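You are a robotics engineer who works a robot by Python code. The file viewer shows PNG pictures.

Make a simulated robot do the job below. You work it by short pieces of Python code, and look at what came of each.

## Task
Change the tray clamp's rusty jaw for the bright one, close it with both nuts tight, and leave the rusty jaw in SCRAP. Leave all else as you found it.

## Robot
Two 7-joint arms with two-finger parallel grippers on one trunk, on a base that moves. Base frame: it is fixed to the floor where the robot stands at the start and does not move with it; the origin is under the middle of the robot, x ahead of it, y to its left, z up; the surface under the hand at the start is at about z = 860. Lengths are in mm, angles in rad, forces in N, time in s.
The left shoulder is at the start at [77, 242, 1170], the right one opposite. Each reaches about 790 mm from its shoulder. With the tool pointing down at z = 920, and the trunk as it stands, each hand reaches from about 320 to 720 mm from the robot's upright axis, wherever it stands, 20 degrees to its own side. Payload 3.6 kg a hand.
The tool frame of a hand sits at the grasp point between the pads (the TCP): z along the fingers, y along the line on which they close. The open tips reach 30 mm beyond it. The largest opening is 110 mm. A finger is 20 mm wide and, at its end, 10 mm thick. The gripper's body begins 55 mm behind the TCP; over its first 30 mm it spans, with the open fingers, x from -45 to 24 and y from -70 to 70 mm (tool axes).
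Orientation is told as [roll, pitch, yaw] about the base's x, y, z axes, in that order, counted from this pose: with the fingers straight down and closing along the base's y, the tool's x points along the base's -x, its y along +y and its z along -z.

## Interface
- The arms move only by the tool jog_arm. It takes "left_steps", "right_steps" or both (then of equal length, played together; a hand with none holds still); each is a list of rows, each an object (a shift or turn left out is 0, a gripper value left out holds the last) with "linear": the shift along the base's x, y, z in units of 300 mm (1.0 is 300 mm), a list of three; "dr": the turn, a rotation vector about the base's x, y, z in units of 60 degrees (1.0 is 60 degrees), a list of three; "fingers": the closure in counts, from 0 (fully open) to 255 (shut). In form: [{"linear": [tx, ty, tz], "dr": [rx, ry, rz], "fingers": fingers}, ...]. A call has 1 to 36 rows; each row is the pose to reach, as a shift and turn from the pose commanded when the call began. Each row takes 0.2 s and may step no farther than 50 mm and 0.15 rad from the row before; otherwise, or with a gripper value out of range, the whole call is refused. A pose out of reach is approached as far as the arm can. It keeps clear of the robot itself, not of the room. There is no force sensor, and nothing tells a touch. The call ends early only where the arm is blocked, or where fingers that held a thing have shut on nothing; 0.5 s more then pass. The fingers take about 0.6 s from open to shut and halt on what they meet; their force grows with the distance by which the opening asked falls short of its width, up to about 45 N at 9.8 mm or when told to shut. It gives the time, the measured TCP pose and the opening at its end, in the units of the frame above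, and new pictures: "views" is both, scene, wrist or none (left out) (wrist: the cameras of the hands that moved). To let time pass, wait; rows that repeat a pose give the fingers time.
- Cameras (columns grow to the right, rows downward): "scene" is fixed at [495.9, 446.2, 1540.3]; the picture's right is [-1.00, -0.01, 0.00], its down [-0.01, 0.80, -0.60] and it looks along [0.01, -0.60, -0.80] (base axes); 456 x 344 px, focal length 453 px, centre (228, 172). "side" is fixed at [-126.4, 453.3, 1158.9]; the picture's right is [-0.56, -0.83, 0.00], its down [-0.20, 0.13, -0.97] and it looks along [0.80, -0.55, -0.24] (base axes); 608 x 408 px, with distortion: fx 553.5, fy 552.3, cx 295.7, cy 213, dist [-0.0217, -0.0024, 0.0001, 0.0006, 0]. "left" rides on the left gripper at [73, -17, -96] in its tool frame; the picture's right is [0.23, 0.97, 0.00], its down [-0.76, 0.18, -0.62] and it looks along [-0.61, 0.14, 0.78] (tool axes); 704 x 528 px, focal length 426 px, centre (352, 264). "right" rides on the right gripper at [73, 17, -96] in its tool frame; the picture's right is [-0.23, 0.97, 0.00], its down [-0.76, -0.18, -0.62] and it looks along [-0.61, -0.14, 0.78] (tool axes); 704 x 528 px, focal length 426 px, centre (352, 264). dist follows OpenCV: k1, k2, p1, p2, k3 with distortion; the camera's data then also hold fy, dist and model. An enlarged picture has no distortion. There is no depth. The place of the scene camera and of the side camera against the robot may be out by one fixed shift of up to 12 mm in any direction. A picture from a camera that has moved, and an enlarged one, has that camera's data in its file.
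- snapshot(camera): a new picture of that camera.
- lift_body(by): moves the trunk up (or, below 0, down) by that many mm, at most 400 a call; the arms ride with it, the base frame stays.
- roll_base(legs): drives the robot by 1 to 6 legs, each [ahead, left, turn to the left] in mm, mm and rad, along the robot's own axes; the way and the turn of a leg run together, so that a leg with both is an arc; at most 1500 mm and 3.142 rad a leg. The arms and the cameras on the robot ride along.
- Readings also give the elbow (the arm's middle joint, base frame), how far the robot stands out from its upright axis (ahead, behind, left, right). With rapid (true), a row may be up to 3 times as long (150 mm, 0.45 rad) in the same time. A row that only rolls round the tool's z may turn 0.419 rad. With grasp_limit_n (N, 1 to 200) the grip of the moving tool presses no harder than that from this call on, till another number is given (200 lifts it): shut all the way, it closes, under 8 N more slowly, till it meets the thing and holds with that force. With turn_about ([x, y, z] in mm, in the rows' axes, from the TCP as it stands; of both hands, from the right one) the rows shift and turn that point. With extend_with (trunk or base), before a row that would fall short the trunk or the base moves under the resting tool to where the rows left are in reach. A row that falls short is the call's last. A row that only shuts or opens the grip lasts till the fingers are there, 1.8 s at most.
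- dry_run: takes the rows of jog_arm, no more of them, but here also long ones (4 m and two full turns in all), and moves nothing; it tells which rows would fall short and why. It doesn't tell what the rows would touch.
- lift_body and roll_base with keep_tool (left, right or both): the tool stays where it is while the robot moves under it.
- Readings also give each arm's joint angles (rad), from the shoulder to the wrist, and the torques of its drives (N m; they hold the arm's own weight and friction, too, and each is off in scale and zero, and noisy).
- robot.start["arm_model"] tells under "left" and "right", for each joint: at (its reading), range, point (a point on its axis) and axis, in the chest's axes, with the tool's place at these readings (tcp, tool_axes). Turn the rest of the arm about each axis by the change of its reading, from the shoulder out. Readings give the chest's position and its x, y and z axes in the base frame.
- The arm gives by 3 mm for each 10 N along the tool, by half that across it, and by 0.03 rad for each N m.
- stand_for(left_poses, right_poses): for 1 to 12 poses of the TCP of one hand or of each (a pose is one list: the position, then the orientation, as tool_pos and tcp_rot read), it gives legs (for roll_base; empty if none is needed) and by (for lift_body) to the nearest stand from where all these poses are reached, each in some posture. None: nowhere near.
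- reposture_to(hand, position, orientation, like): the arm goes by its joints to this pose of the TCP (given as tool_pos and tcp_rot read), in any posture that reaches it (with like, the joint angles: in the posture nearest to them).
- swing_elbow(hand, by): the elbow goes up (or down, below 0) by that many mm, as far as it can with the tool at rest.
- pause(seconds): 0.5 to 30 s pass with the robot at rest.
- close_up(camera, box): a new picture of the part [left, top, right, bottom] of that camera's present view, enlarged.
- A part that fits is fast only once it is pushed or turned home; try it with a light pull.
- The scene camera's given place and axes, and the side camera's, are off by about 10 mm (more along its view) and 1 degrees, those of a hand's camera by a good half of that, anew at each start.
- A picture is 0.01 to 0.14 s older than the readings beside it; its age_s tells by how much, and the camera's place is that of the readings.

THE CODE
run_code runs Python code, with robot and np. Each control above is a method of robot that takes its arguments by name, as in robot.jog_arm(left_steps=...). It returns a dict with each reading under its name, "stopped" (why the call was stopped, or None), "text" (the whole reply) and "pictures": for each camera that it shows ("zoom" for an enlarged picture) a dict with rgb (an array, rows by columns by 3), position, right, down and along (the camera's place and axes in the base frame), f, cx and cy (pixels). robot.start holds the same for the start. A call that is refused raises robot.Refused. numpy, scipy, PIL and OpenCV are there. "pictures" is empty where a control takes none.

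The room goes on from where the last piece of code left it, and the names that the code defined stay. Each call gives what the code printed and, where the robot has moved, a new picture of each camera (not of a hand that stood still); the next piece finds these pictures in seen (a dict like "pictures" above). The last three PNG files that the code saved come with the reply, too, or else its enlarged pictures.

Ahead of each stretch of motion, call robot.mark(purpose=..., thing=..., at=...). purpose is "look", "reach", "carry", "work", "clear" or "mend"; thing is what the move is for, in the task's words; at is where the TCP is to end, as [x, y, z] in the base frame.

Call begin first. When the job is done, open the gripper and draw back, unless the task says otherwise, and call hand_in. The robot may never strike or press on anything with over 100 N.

Request:
begin()

```text
The code runs in /workdir/runs/start0.
time: 0.0
left_tool_pos: [346.7, 39.1, 1118.0]
left_tcp_rot: [0.0, -0.001, 0.001]
left_finger_gap: 110.1
left_joint angles: [2.323, 0.368, -1.689, 2.042, 2.634, -1.709, 2.122]
left_joint torques: [10.71, 1.99, 5.27, -2.77, 0.02, -0.05, -0.02]
left_elbow: [329.0, 326.6, 1334.0]
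right_tool_pos: [402.3, -253.8, 1047.5]
right_tcp_rot: [0.001, 0.0, 0.0]
right_finger_gap: 110.4
right_joint angles: [1.822, 1.056, -1.429, 2.176, 2.475, -2.142, 1.876]
right_joint torques: [10.2, -0.73, 6.47, -0.5, -0.06, -0.01, -0.01]
right_elbow: [252.8, -498.8, 1190.0]
trunk travel left (down, up): [-287.0, 476.0]
robot x, y, heading: [2.6, -1.9, -0.0]
stands out: [456.0, 323.0, 384.0, 565.0]
chest position: [59.2, -0.2, 1172.7]
chest axes: [[0.9871, 0.0, -0.1602], [0.0, 1.0, 0.0001], [0.1602, -0.0001, 0.9871]]
at 0 s; pictures: scene, right, left, side
```

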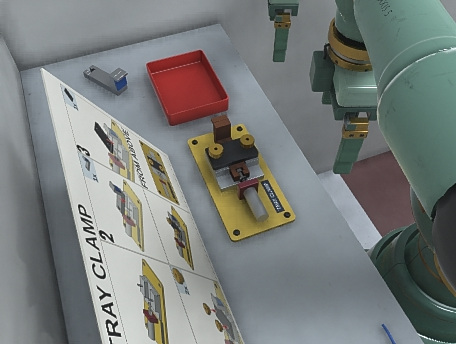

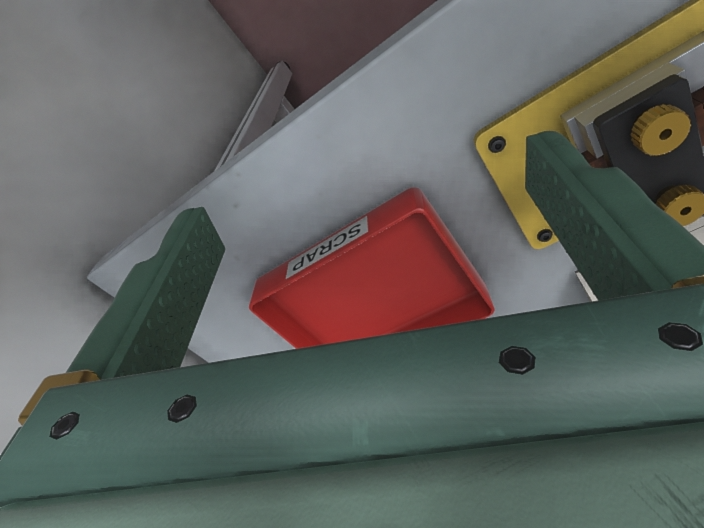

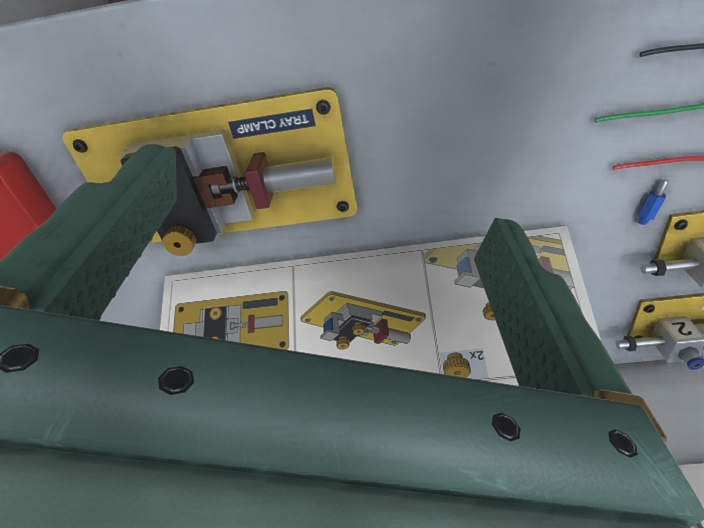

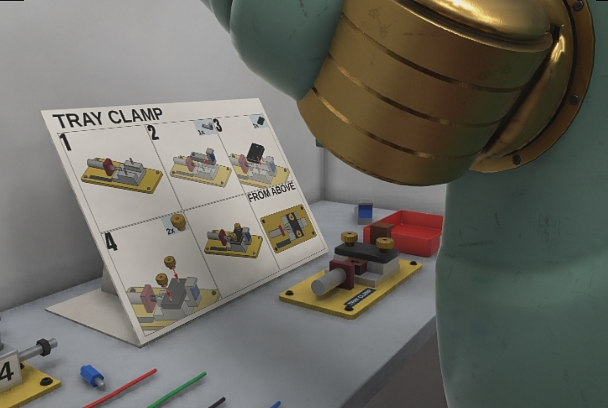

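```python
from PIL import Image
import json
def save(p,name):
    Image.fromarray(p['rgb']).save(name)
def zoom(cam,box,name):
    r=robot.close_up(camera=cam,box=box)
    p=r['pictures']['zoom']; save(p,name); return p
print(robot.start.keys())
for k,p in robot.start['pictures'].items():
    print(k,{a:b for a,b in p.items() if a!='rgb'})
z1=zoom('side',[50,110,190,220],'z1.png')
z2=zoom('side',[140,105,290,215],'z2.png')
z3=zoom('side',[100,205,240,345],'z3.png')
print(z1['rgb'].shape,{a:b for a,b in z1.items() if a!='rgb'})
```

```text
dict_keys(['stopped', 'text', 'time', 'left_tool_pos', 'left_tcp_rot', 'left_finger_gap', 'left_joint angles', 'left_joint torques', 'left_elbow', 'right_tool_pos', 'right_tcp_rot', 'right_finger_gap', 'right_joint angles', 'right_joint torques', 'right_elbow', 'trunk travel left (down, up)', 'robot x, y, heading', 'stands out', 'chest position', 'chest axes', 'pictures', 'arm_model'])
scene {'position': array([ 495.9,  446.2, 1540.3]), 'right': array([-0.9999, -0.0145,  0.    ]), 'down': array([-0.0116,  0.802 , -0.5972]), 'along': array([ 0.0086, -0.5972, -0.8021]), 'f': 453.1, 'cx': 228.0, 'cy': 172.0, 'age_s': 0.046}
right {'position': array([ 329.1, -237.1, 1146.4]), 'right': array([2.267e-01, 9.740e-01, 6.000e-04]), 'down': array([ 0.7612, -0.1776,  0.6237]), 'along': array([ 0.6076, -0.1409, -0.7817]), 'f': 426.5, 'cx': 352.0, 'cy': 264.0, 'age_s': 0.031}
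left {'position': array([ 273.9,   22.7, 1215. ]), 'right': array([-0.2269,  0.974 ,  0.0012]), 'down': array([0.7617, 0.1767, 0.6234]), 'along': array([ 0.6069,  0.1423, -0.7819]), 'f': 426.5, 'cx': 352.0, 'cy': 264.0, 'age_s': 0.029}
side {'position': array([-126.4,  453.3, 1158.9]), 'right': array([-0.562 , -0.8271,  0.    ]), 'down': array([-0.1967,  0.1337, -0.9713]), 'along': array([ 0.8034, -0.5459, -0.2378]), 'f': 553.5, 'cx': 295.7, 'cy': 213.0, 'fy': 552.3, 'dist': array([-0.0217, -0.0024,  0.0001,  0.0006,  0.    ]), 'model': 'radial', 'age_s': 0.028}
(410, 608, 3) {'position': array([-126.4,  453.3, 1158.9]), 'right': array([-0.562 , -0.8271,  0.    ]), 'down': array([-0.1967,  0.1337, -0.9713]), 'along': array([ 0.8034, -0.5459, -0.2378]), 'f': 2044.4, 'cx': 955.9, 'cy': 383.3, 'age_s': 0.028}
at 0 s; pictures: z1.png, z2.png, z3.png
```

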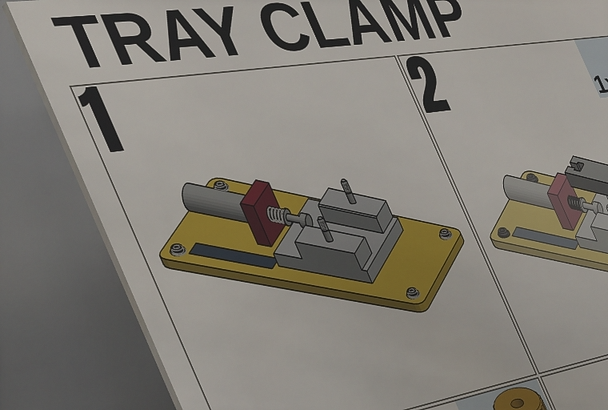

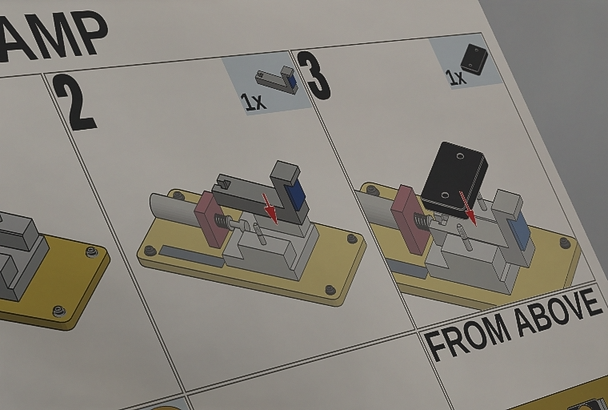

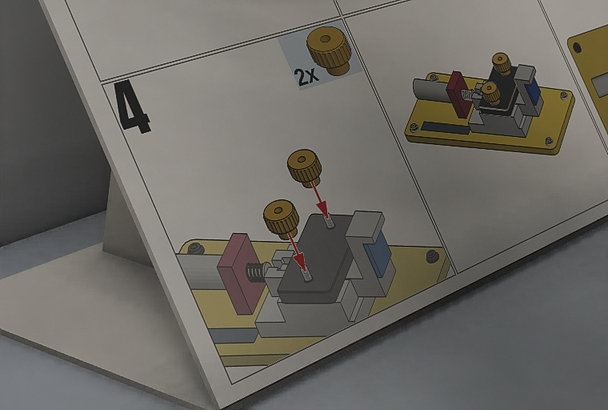

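```python
z1=zoom('side',[270,195,450,325],'z1.png')
z2=zoom('scene',[180,105,300,245],'z2.png')
z3=zoom('scene',[70,50,160,110],'z3.png')
```

```text
at 0 s; pictures: z1.png, z2.png, z3.png
```

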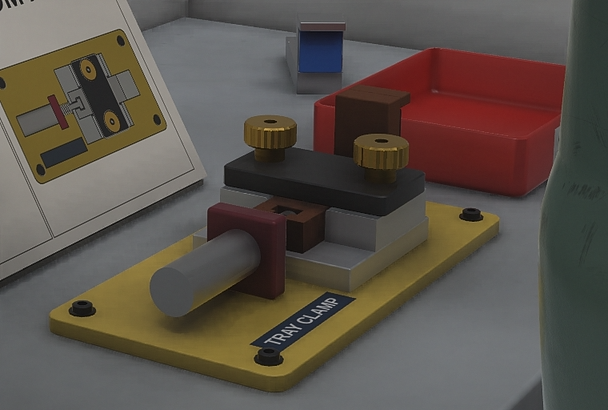

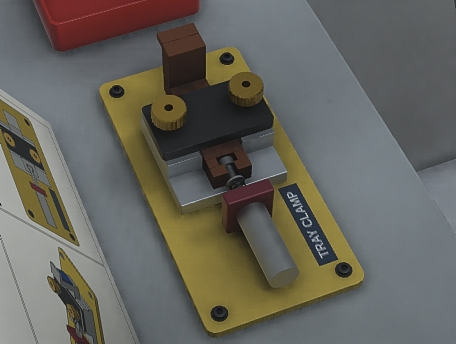

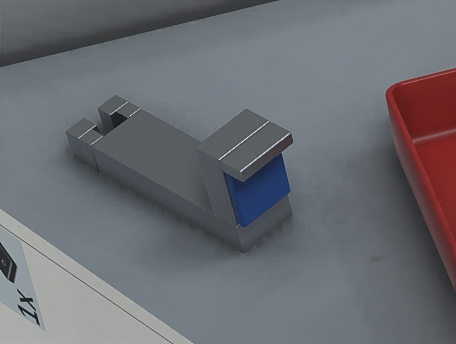

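```python
z4=zoom('left',[110,100,350,280],'z1.png')
z5=zoom('right',[530,50,704,250],'z2.png')
z6=zoom('side',[245,190,330,260],'z3.png')
print(robot.start['arm_model'])
```

```text
{'left': {'at': [2.32338, 0.36757, -1.6893, 2.04256, 2.63388, -1.70903, 2.12197], 'range': [[-1.15192, 2.96706], [-0.40143, 2.56563], [-2.56563, 2.56563], [0.03491, 2.51327], [-2.86234, 2.86234], [-2.86234, 2.86234], [-3.00197, 3.00197]], 'point': [[19.4, 173.8, 0.2], [19.4, 241.8, 0.2], [83.1, 275.5, 59.9], [241.7, 327.0, 203.9], [263.4, 232.9, 208.8], [262.3, 39.2, 179.5], [271.2, 39.2, 125.2]], 'axis': [[0.0, -1.0, 0.0001], [-0.684, 0.0001, 0.7295], [-0.6808, -0.3594, -0.6382], [0.6482, 0.1103, -0.7535], [0.0055, 0.9888, 0.1495], [-0.8083, 0.4536, 0.3754], [-0.1603, 0.0002, 0.9871]], 'slides': [False, False, False, False, False, False, False], 'tcp': [292.8, 39.2, -8.0], 'tool_axes': [[-0.9871, 0.0, -0.1603], [0.0, 1.0, -0.0001], [0.1603, -0.0002, -0.9871]]}, 'right': {'at': [1.82125, 1.0568, -1.42908, 2.17555, 2.47488, -2.14117, 1.87553], 'range': [[-1.15192, 2.96706], [-0.40143, 2.56563], [-2.56563, 2.56563], [0.03491, 2.51327], [-2.86234, 2.86234], [-2.86234, 2.86234], [-3.00197, 3.00197]], 'point': [[19.4, -173.5, 0.2], [19.4, -241.6, 0.2], [63.9, -323.1, 11.7], [191.3, -499.1, 48.6], [251.6, -429.3, 77.5], [327.5, -254.0, 120.5], [336.3, -254.0, 66.2]], 'axis': [[0.0, -1.0, 0.0001], [0.2484, -0.0001, -0.9687], [0.4762, -0.8708, 0.1222], [-0.3651, -0.0693, 0.9284], [0.3873, 0.8955, 0.2192], [0.8955, 0.2598, -0.3615], [0.1602, -0.0004, -0.9871]], 'slides': [False, False, False, False, False, False, False], 'tcp': [357.9, -254.0, -67.1], 'tool_axes': [[-0.9871, -0.0003, -0.1602], [-0.0002, 1.0, -0.0004], [0.1602, -0.0004, -0.9871]]}}
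at 0 s; pictures: z1.png, z2.png, z3.png
```

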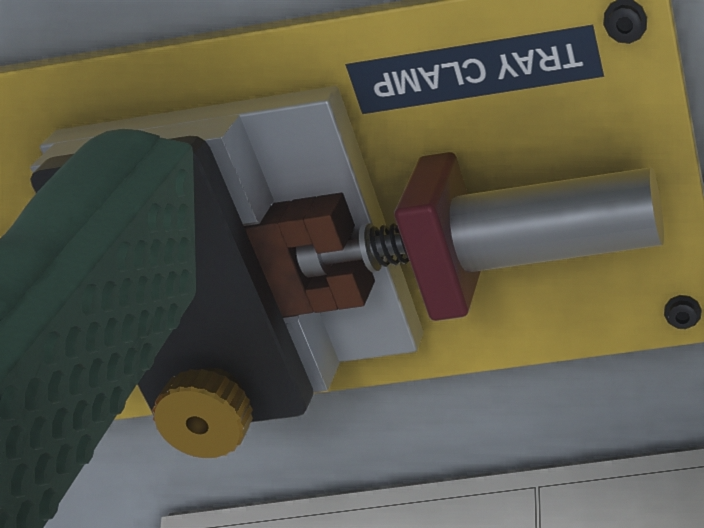

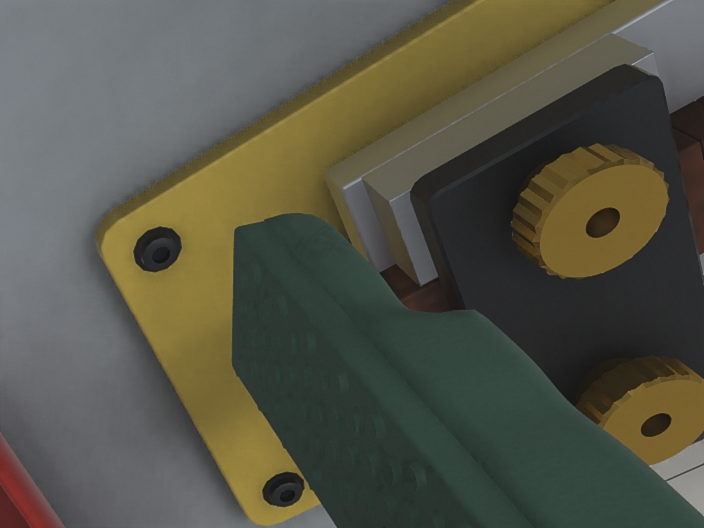

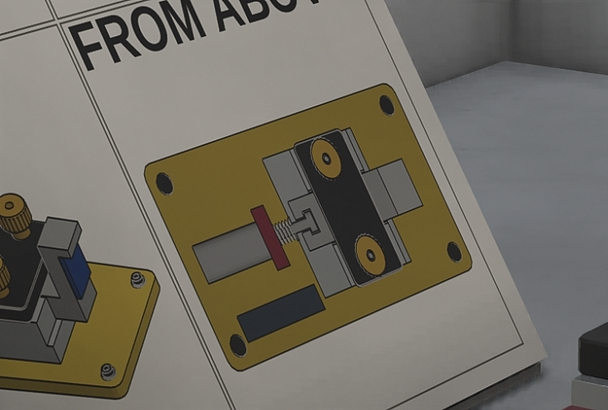

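```python
S=robot.start['pictures']
def ray(p,u,v):
    d=p['along']+p['right']*(u-p['cx'])/p['f']+p['down']*(v-p['cy'])/p.get('fy',p['f'])
    return np.array(p['position'],float),d/np.linalg.norm(d)
def tri(rays):
    A=np.zeros((3,3));b=np.zeros(3)
    for o,d in rays:
        M=np.eye(3)-np.outer(d,d);A+=M;b+=M@o
    x=np.linalg.solve(A,b)
    return x,[round(float(np.linalg.norm(np.cross(x-o,d))),1) for o,d in rays]
def onz(p,u,v,z):
    o,d=ray(p,u,v);return o+d*(z-o[2])/d[2]
def proj(p,X):
    d=np.array(X)-p['position'];z=d@p['along']
    return np.array([p['cx']+p['f']*(d@p['right'])/z,p['cy']+p.get('fy',p['f'])*(d@p['down'])/z])
np.set_printoptions(precision=2,suppress=True,linewidth=150)
# z1 side, z2 scene, z4 left, z5 right
F={'nutN':[(z1,381,139),(z2,246,85),(z5,602,222)],
   'nutF':[(z1,270,121),(z2,168,108),(z5,656,424),(z4,197,425)],
   'sNL':[(z1,268,354),(z2,344,268),(z4,624,21)],
   'sFL':[(z1,83,304),(z2,219,312),(z4,683,315)],
   'sNR':[(z1,472,211),(z2,227,57),(z5,160,252)],
   'sFR':[(z2,117,90),(z5,286,492)]}
for k,v in F.items():
    print(k,*tri([ray(*a) for a in v]))
    print('   ',[onz(*a,930 if 'nut' in k else 872) for a in v])
```

```text
nutN [459.23 -94.51 921.12] [9.4, 10.6, 5.5]
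    [array([441.08, -89.05, 930.  ]), array([469.2 , -80.32, 930.  ]), array([449.92, -96.97, 930.  ])]
nutF [515.38 -72.24 920.79] [9.6, 11.3, 6.6, 1.2]
    [array([493.71, -65.94, 930.  ]), array([524.83, -58.  , 930.  ]), array([502.79, -74.98, 930.  ]), array([508.05, -70.5 , 930.  ])]
sNL [394.01  24.79 863.07] [8.2, 7.4, 1.8]
    [array([381.83,  25.85, 872.  ]), array([399.93,  37.37, 872.  ]), array([390.01,  26.23, 872.  ])]
sFL [482.56  60.53 863.59] [9.9, 8.6, 2.2]
    [array([469.63,  58.35, 872.  ]), array([487.29,  73.59, 872.  ]), array([476.45,  61.53, 872.  ])]
sNR [ 471.68 -170.46  867.  ] [10.4, 10.8, 5.7]
    [array([ 463.17, -175.45,  872.  ]), array([ 481.65, -159.88,  872.  ]), array([ 465.18, -167.61,  872.  ])]
sFR [ 565.3  -129.48  860.18] [5.2, 5.2]
    [array([ 568.31, -123.7 ,  872.  ]), array([ 549.86, -132.61,  872.  ])]
at 0 s; pictures: none, as the robot has not moved
```

```python
import cv2,time,pickle
from scipy.spatial.transform import Rotation as Rot
SIZE={'scene':(456,344),'side':(608,408),'left':(704,528),'right':(704,528)}
def hires(cam,box=None,n=4,k=None):
    W,H=SIZE[cam]
    r0=robot.snapshot(camera=cam); p0=r0['pictures'][cam]
    if box is None: box=[0,0,W,H]
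    k=k or n
    tw,th=W/n,H/n
    f=p0['f']*k; cx=(p0['cx']-box[0])*k; cy=(p0['cy']-box[1])*k
    ow,oh=int((box[2]-box[0])*k),int((box[3]-box[1])*k)
    out=np.zeros((oh,ow,3),np.float32);wt=np.zeros((oh,ow),np.float32)
    nx=max(1,int(np.ceil((box[2]-box[0]-tw)/(tw*0.94)))+1);ny=max(1,int(np.ceil((box[3]-box[1]-th)/(th*0.94)))+1)
    for x0 in (np.linspace(box[0],box[2]-tw,nx) if nx>1 else [min(max(0,(box[0]+box[2]-tw)/2),W-tw)]):
        for y0 in (np.linspace(box[1],box[3]-th,ny) if ny>1 else [min(max(0,(box[1]+box[3]-th)/2),H-th)]):
            b=[int(round(x0)),int(round(y0)),int(round(x0+tw)),int(round(y0+th))]
            z=robot.close_up(camera=cam,box=b)['pictures']['zoom']
            s=f/z['f']
            M=np.array([[s,0,cx-0.5-s*(z['cx']-0.5)],[0,s,cy-0.5-s*(z['cy']-0.5)]])
            m=np.zeros(z['rgb'].shape[:2],np.float32);m[2:-2,2:-2]=1
            w=cv2.warpAffine(m,M,(ow,oh));w=(w>0.99).astype(np.float32)
            out+=cv2.warpAffine(z['rgb'].astype(np.float32),M,(ow,oh),flags=cv2.INTER_CUBIC)*w[...,None];wt+=w
    out=np.clip(out/np.maximum(wt,1)[...,None],0,255).astype(np.uint8)
    q={a:p0[a] for a in('position','right','down','along')}
    q.update(rgb=out,f=f,cx=cx,cy=cy,cam=cam,read={a:b for a,b in r0.items() if a not in('pictures',)})
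    return q
t=time.time()
H0={c:hires(c) for c in SIZE}
print(time.time()-t, H0['left']['read'])
save(H0['scene'],'z1.png');save(H0['side'],'z2.png')
```

```text
75.36002039909363 {'stopped': None, 'text': 'taken', 'taken': ''}
at 0 s; pictures: z1.png
```

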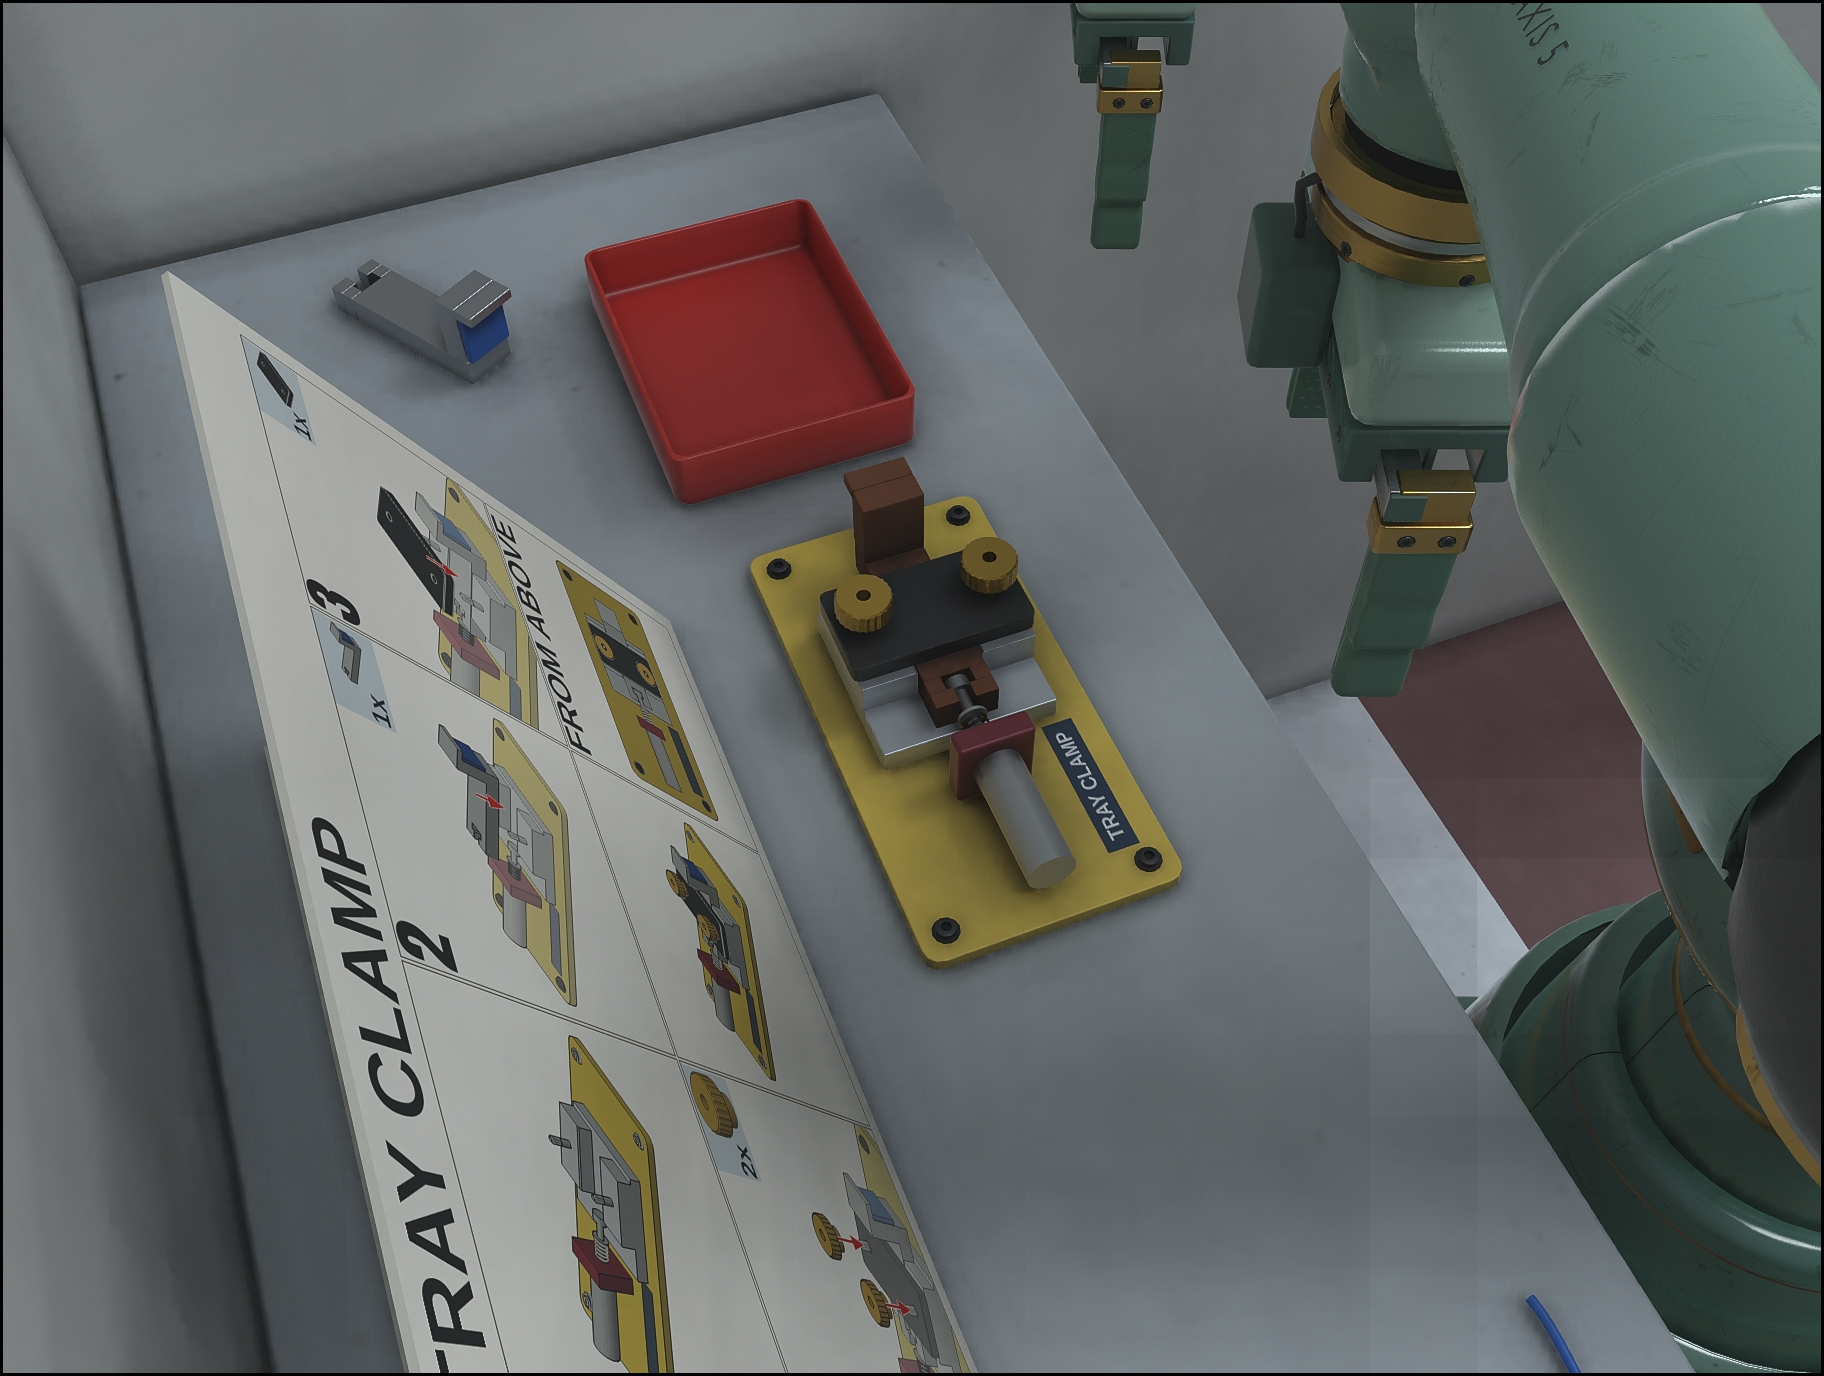

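```python
import os
os.makedirs('m',exist_ok=True)
def crop(p,box,s=1):
    q=dict(p); im=p['rgb'][box[1]:box[3],box[0]:box[2]]
    if s!=1: im=cv2.resize(im,None,fx=s,fy=s,interpolation=cv2.INTER_CUBIC if s>1 else cv2.INTER_AREA)
    q.update(rgb=im,f=p['f']*s,cx=(p['cx']-box[0])*s,cy=(p['cy']-box[1])*s);return q
cS=crop(H0['side'],[1000,700,1900,1400],1.5);save(cS,'z1.png')
cL=crop(H0['left'],[200,300,1500,1150]);save(cL,'z2.png')
cR=crop(H0['right'],[1500,100,2816,1350]);save(cR,'z3.png')
print(os.getcwd())
```

```text
/workdir/runs/start0
at 0 s; pictures: z1.png, z2.png, z3.png
```

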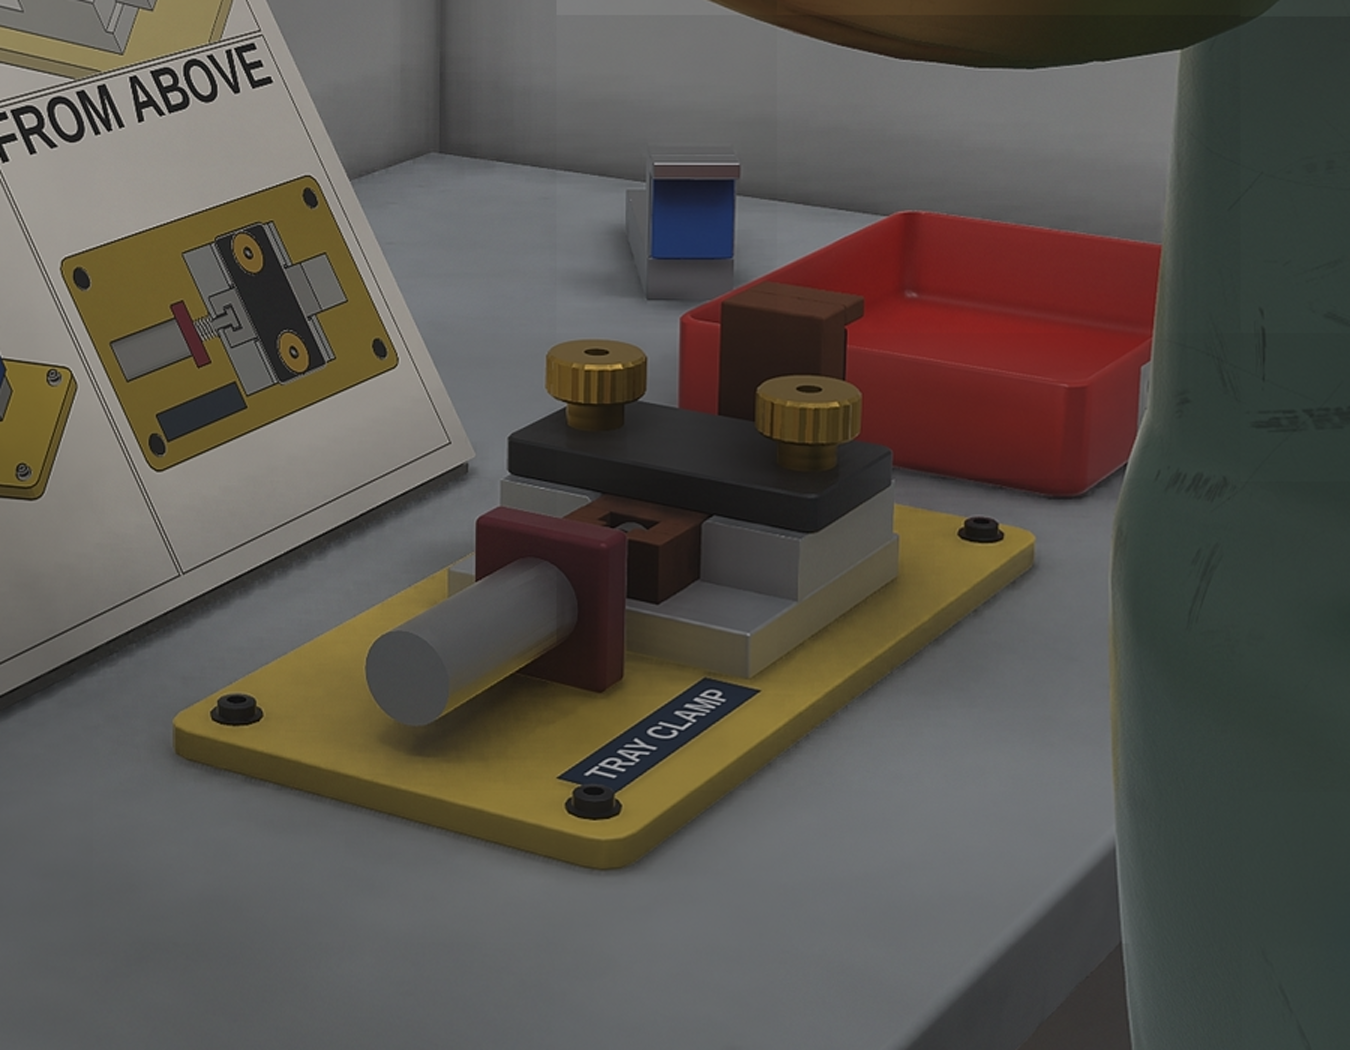

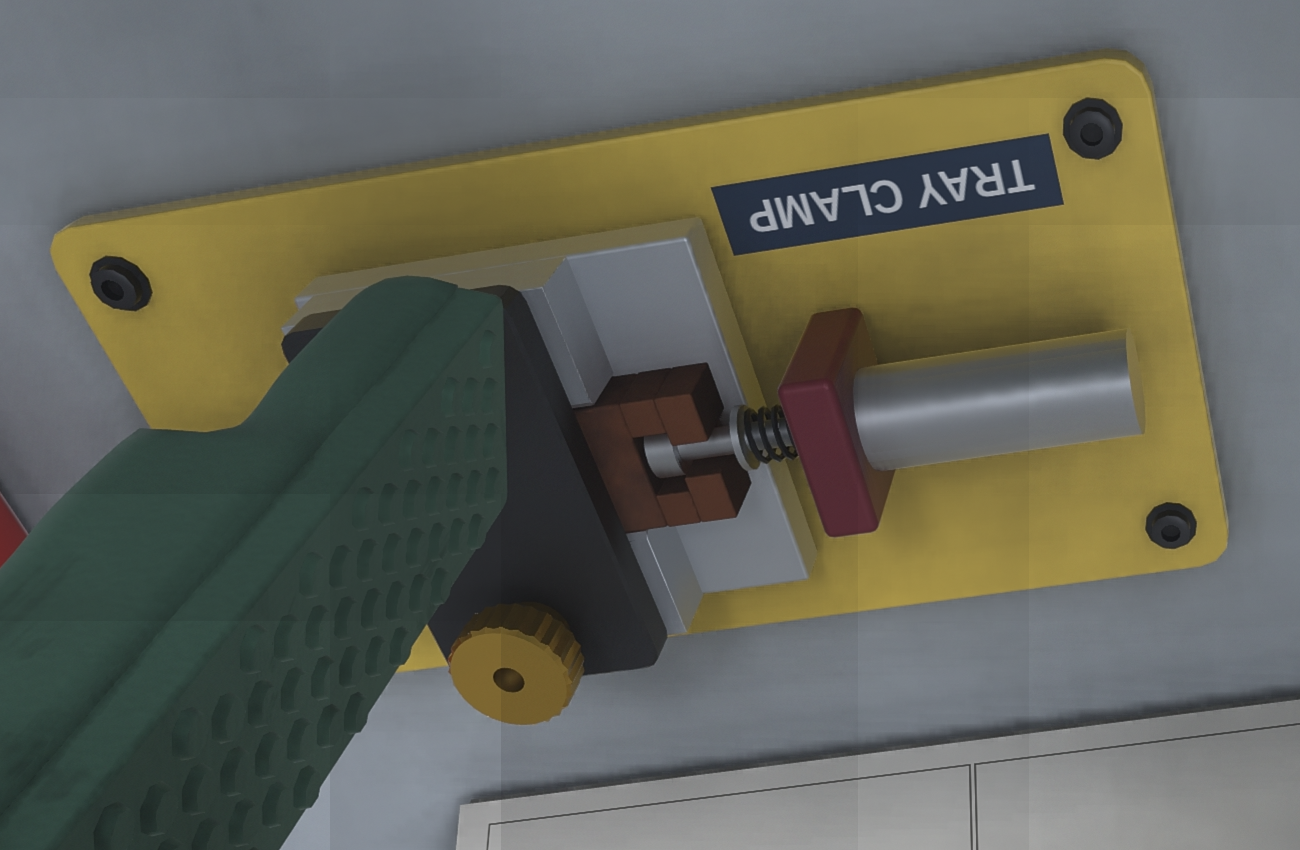

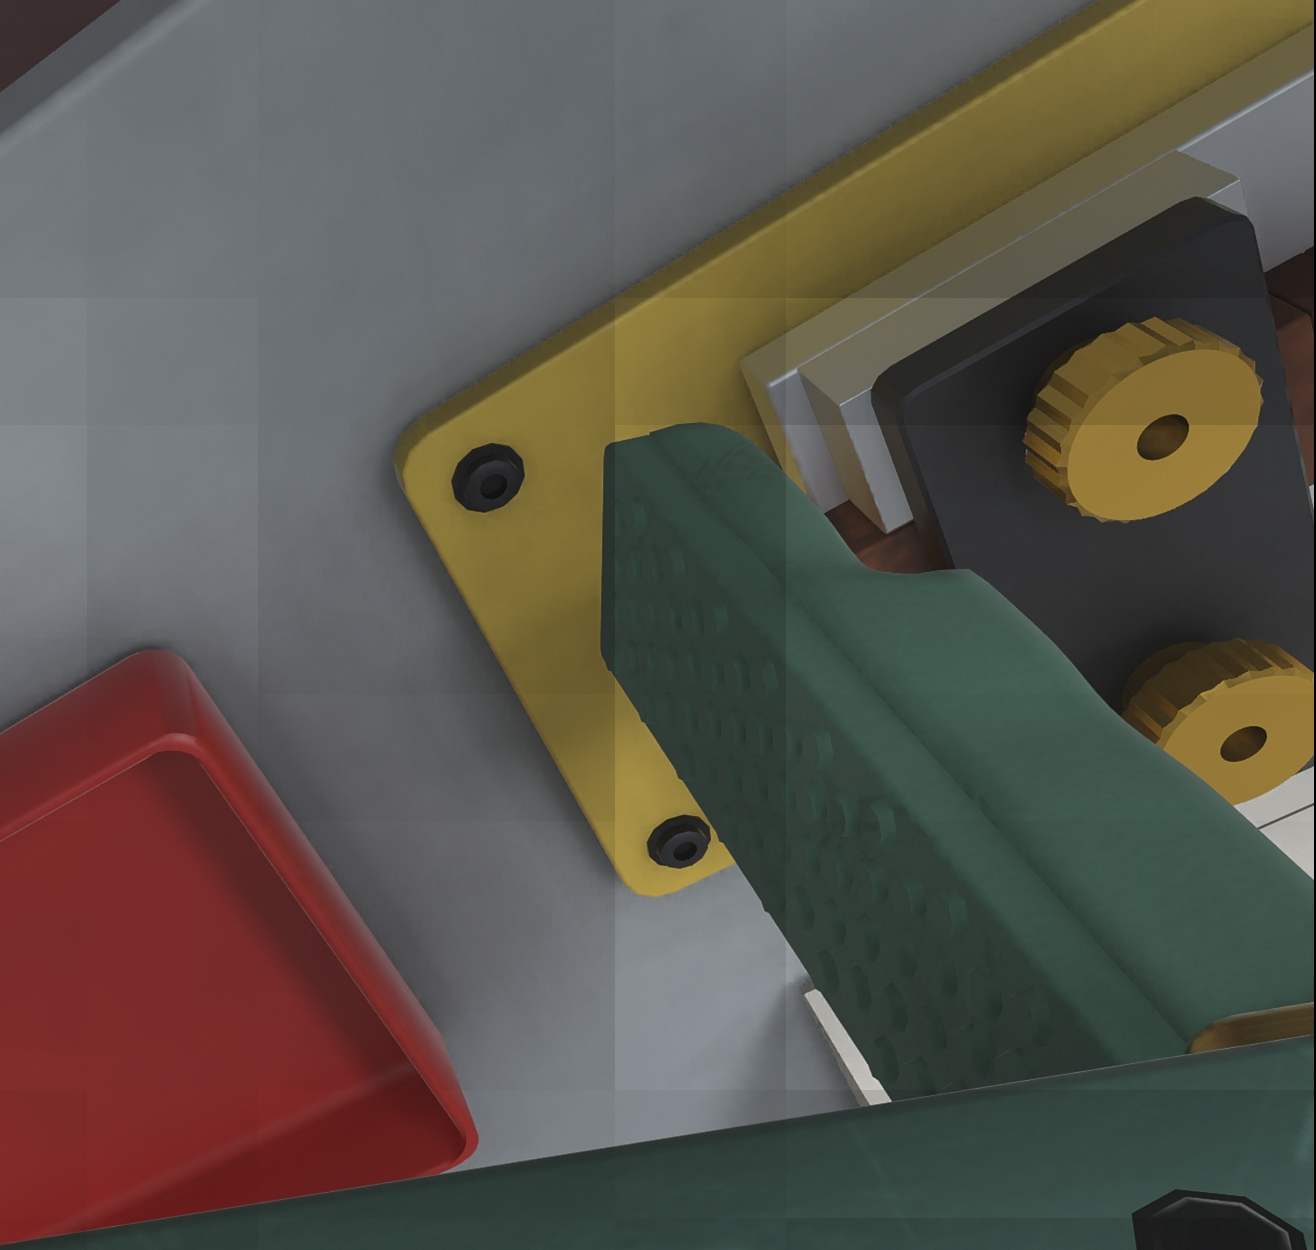

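```python
for c in H0: print(c,H0[c]['position'],H0[c]['right'],H0[c]['f'])
a=crop(H0['right'],[250,750,1050,1550]);b=crop(H0['right'],[2000,450,2800,1250])
Image.fromarray(np.hstack([a['rgb'],b['rgb']])).save('z1.png')
a=crop(H0['left'],[50,500,850,1300]);b=crop(H0['left'],[1800,800,2600,1600])
Image.fromarray(np.hstack([a['rgb'],b['rgb']])).save('z2.png')
a=crop(H0['scene'],[1040,0,1240,280],3);b=crop(H0['scene'],[1300,440,1500,720],3)
Image.fromarray(np.hstack([a['rgb'],b['rgb']])).save('z3.png')
print(robot.dry_run(right_steps=[{'linear':[0,0,0]}])['text'])
```

```text
scene [ 495.9  446.2 1540.3] [-1.   -0.01  0.  ] 1812.4
side [-126.4  453.3 1158.9] [-0.56 -0.83  0.  ] 2214.0
left [ 273.9   22.7 1215. ] [-0.23  0.97  0.  ] 1706.0
right [ 329.1 -237.1 1146.4] [0.23 0.97 0.  ] 1706.0
every row is in reach
at 0 s; pictures: scene, side, z1.png, z2.png, z3.png
```

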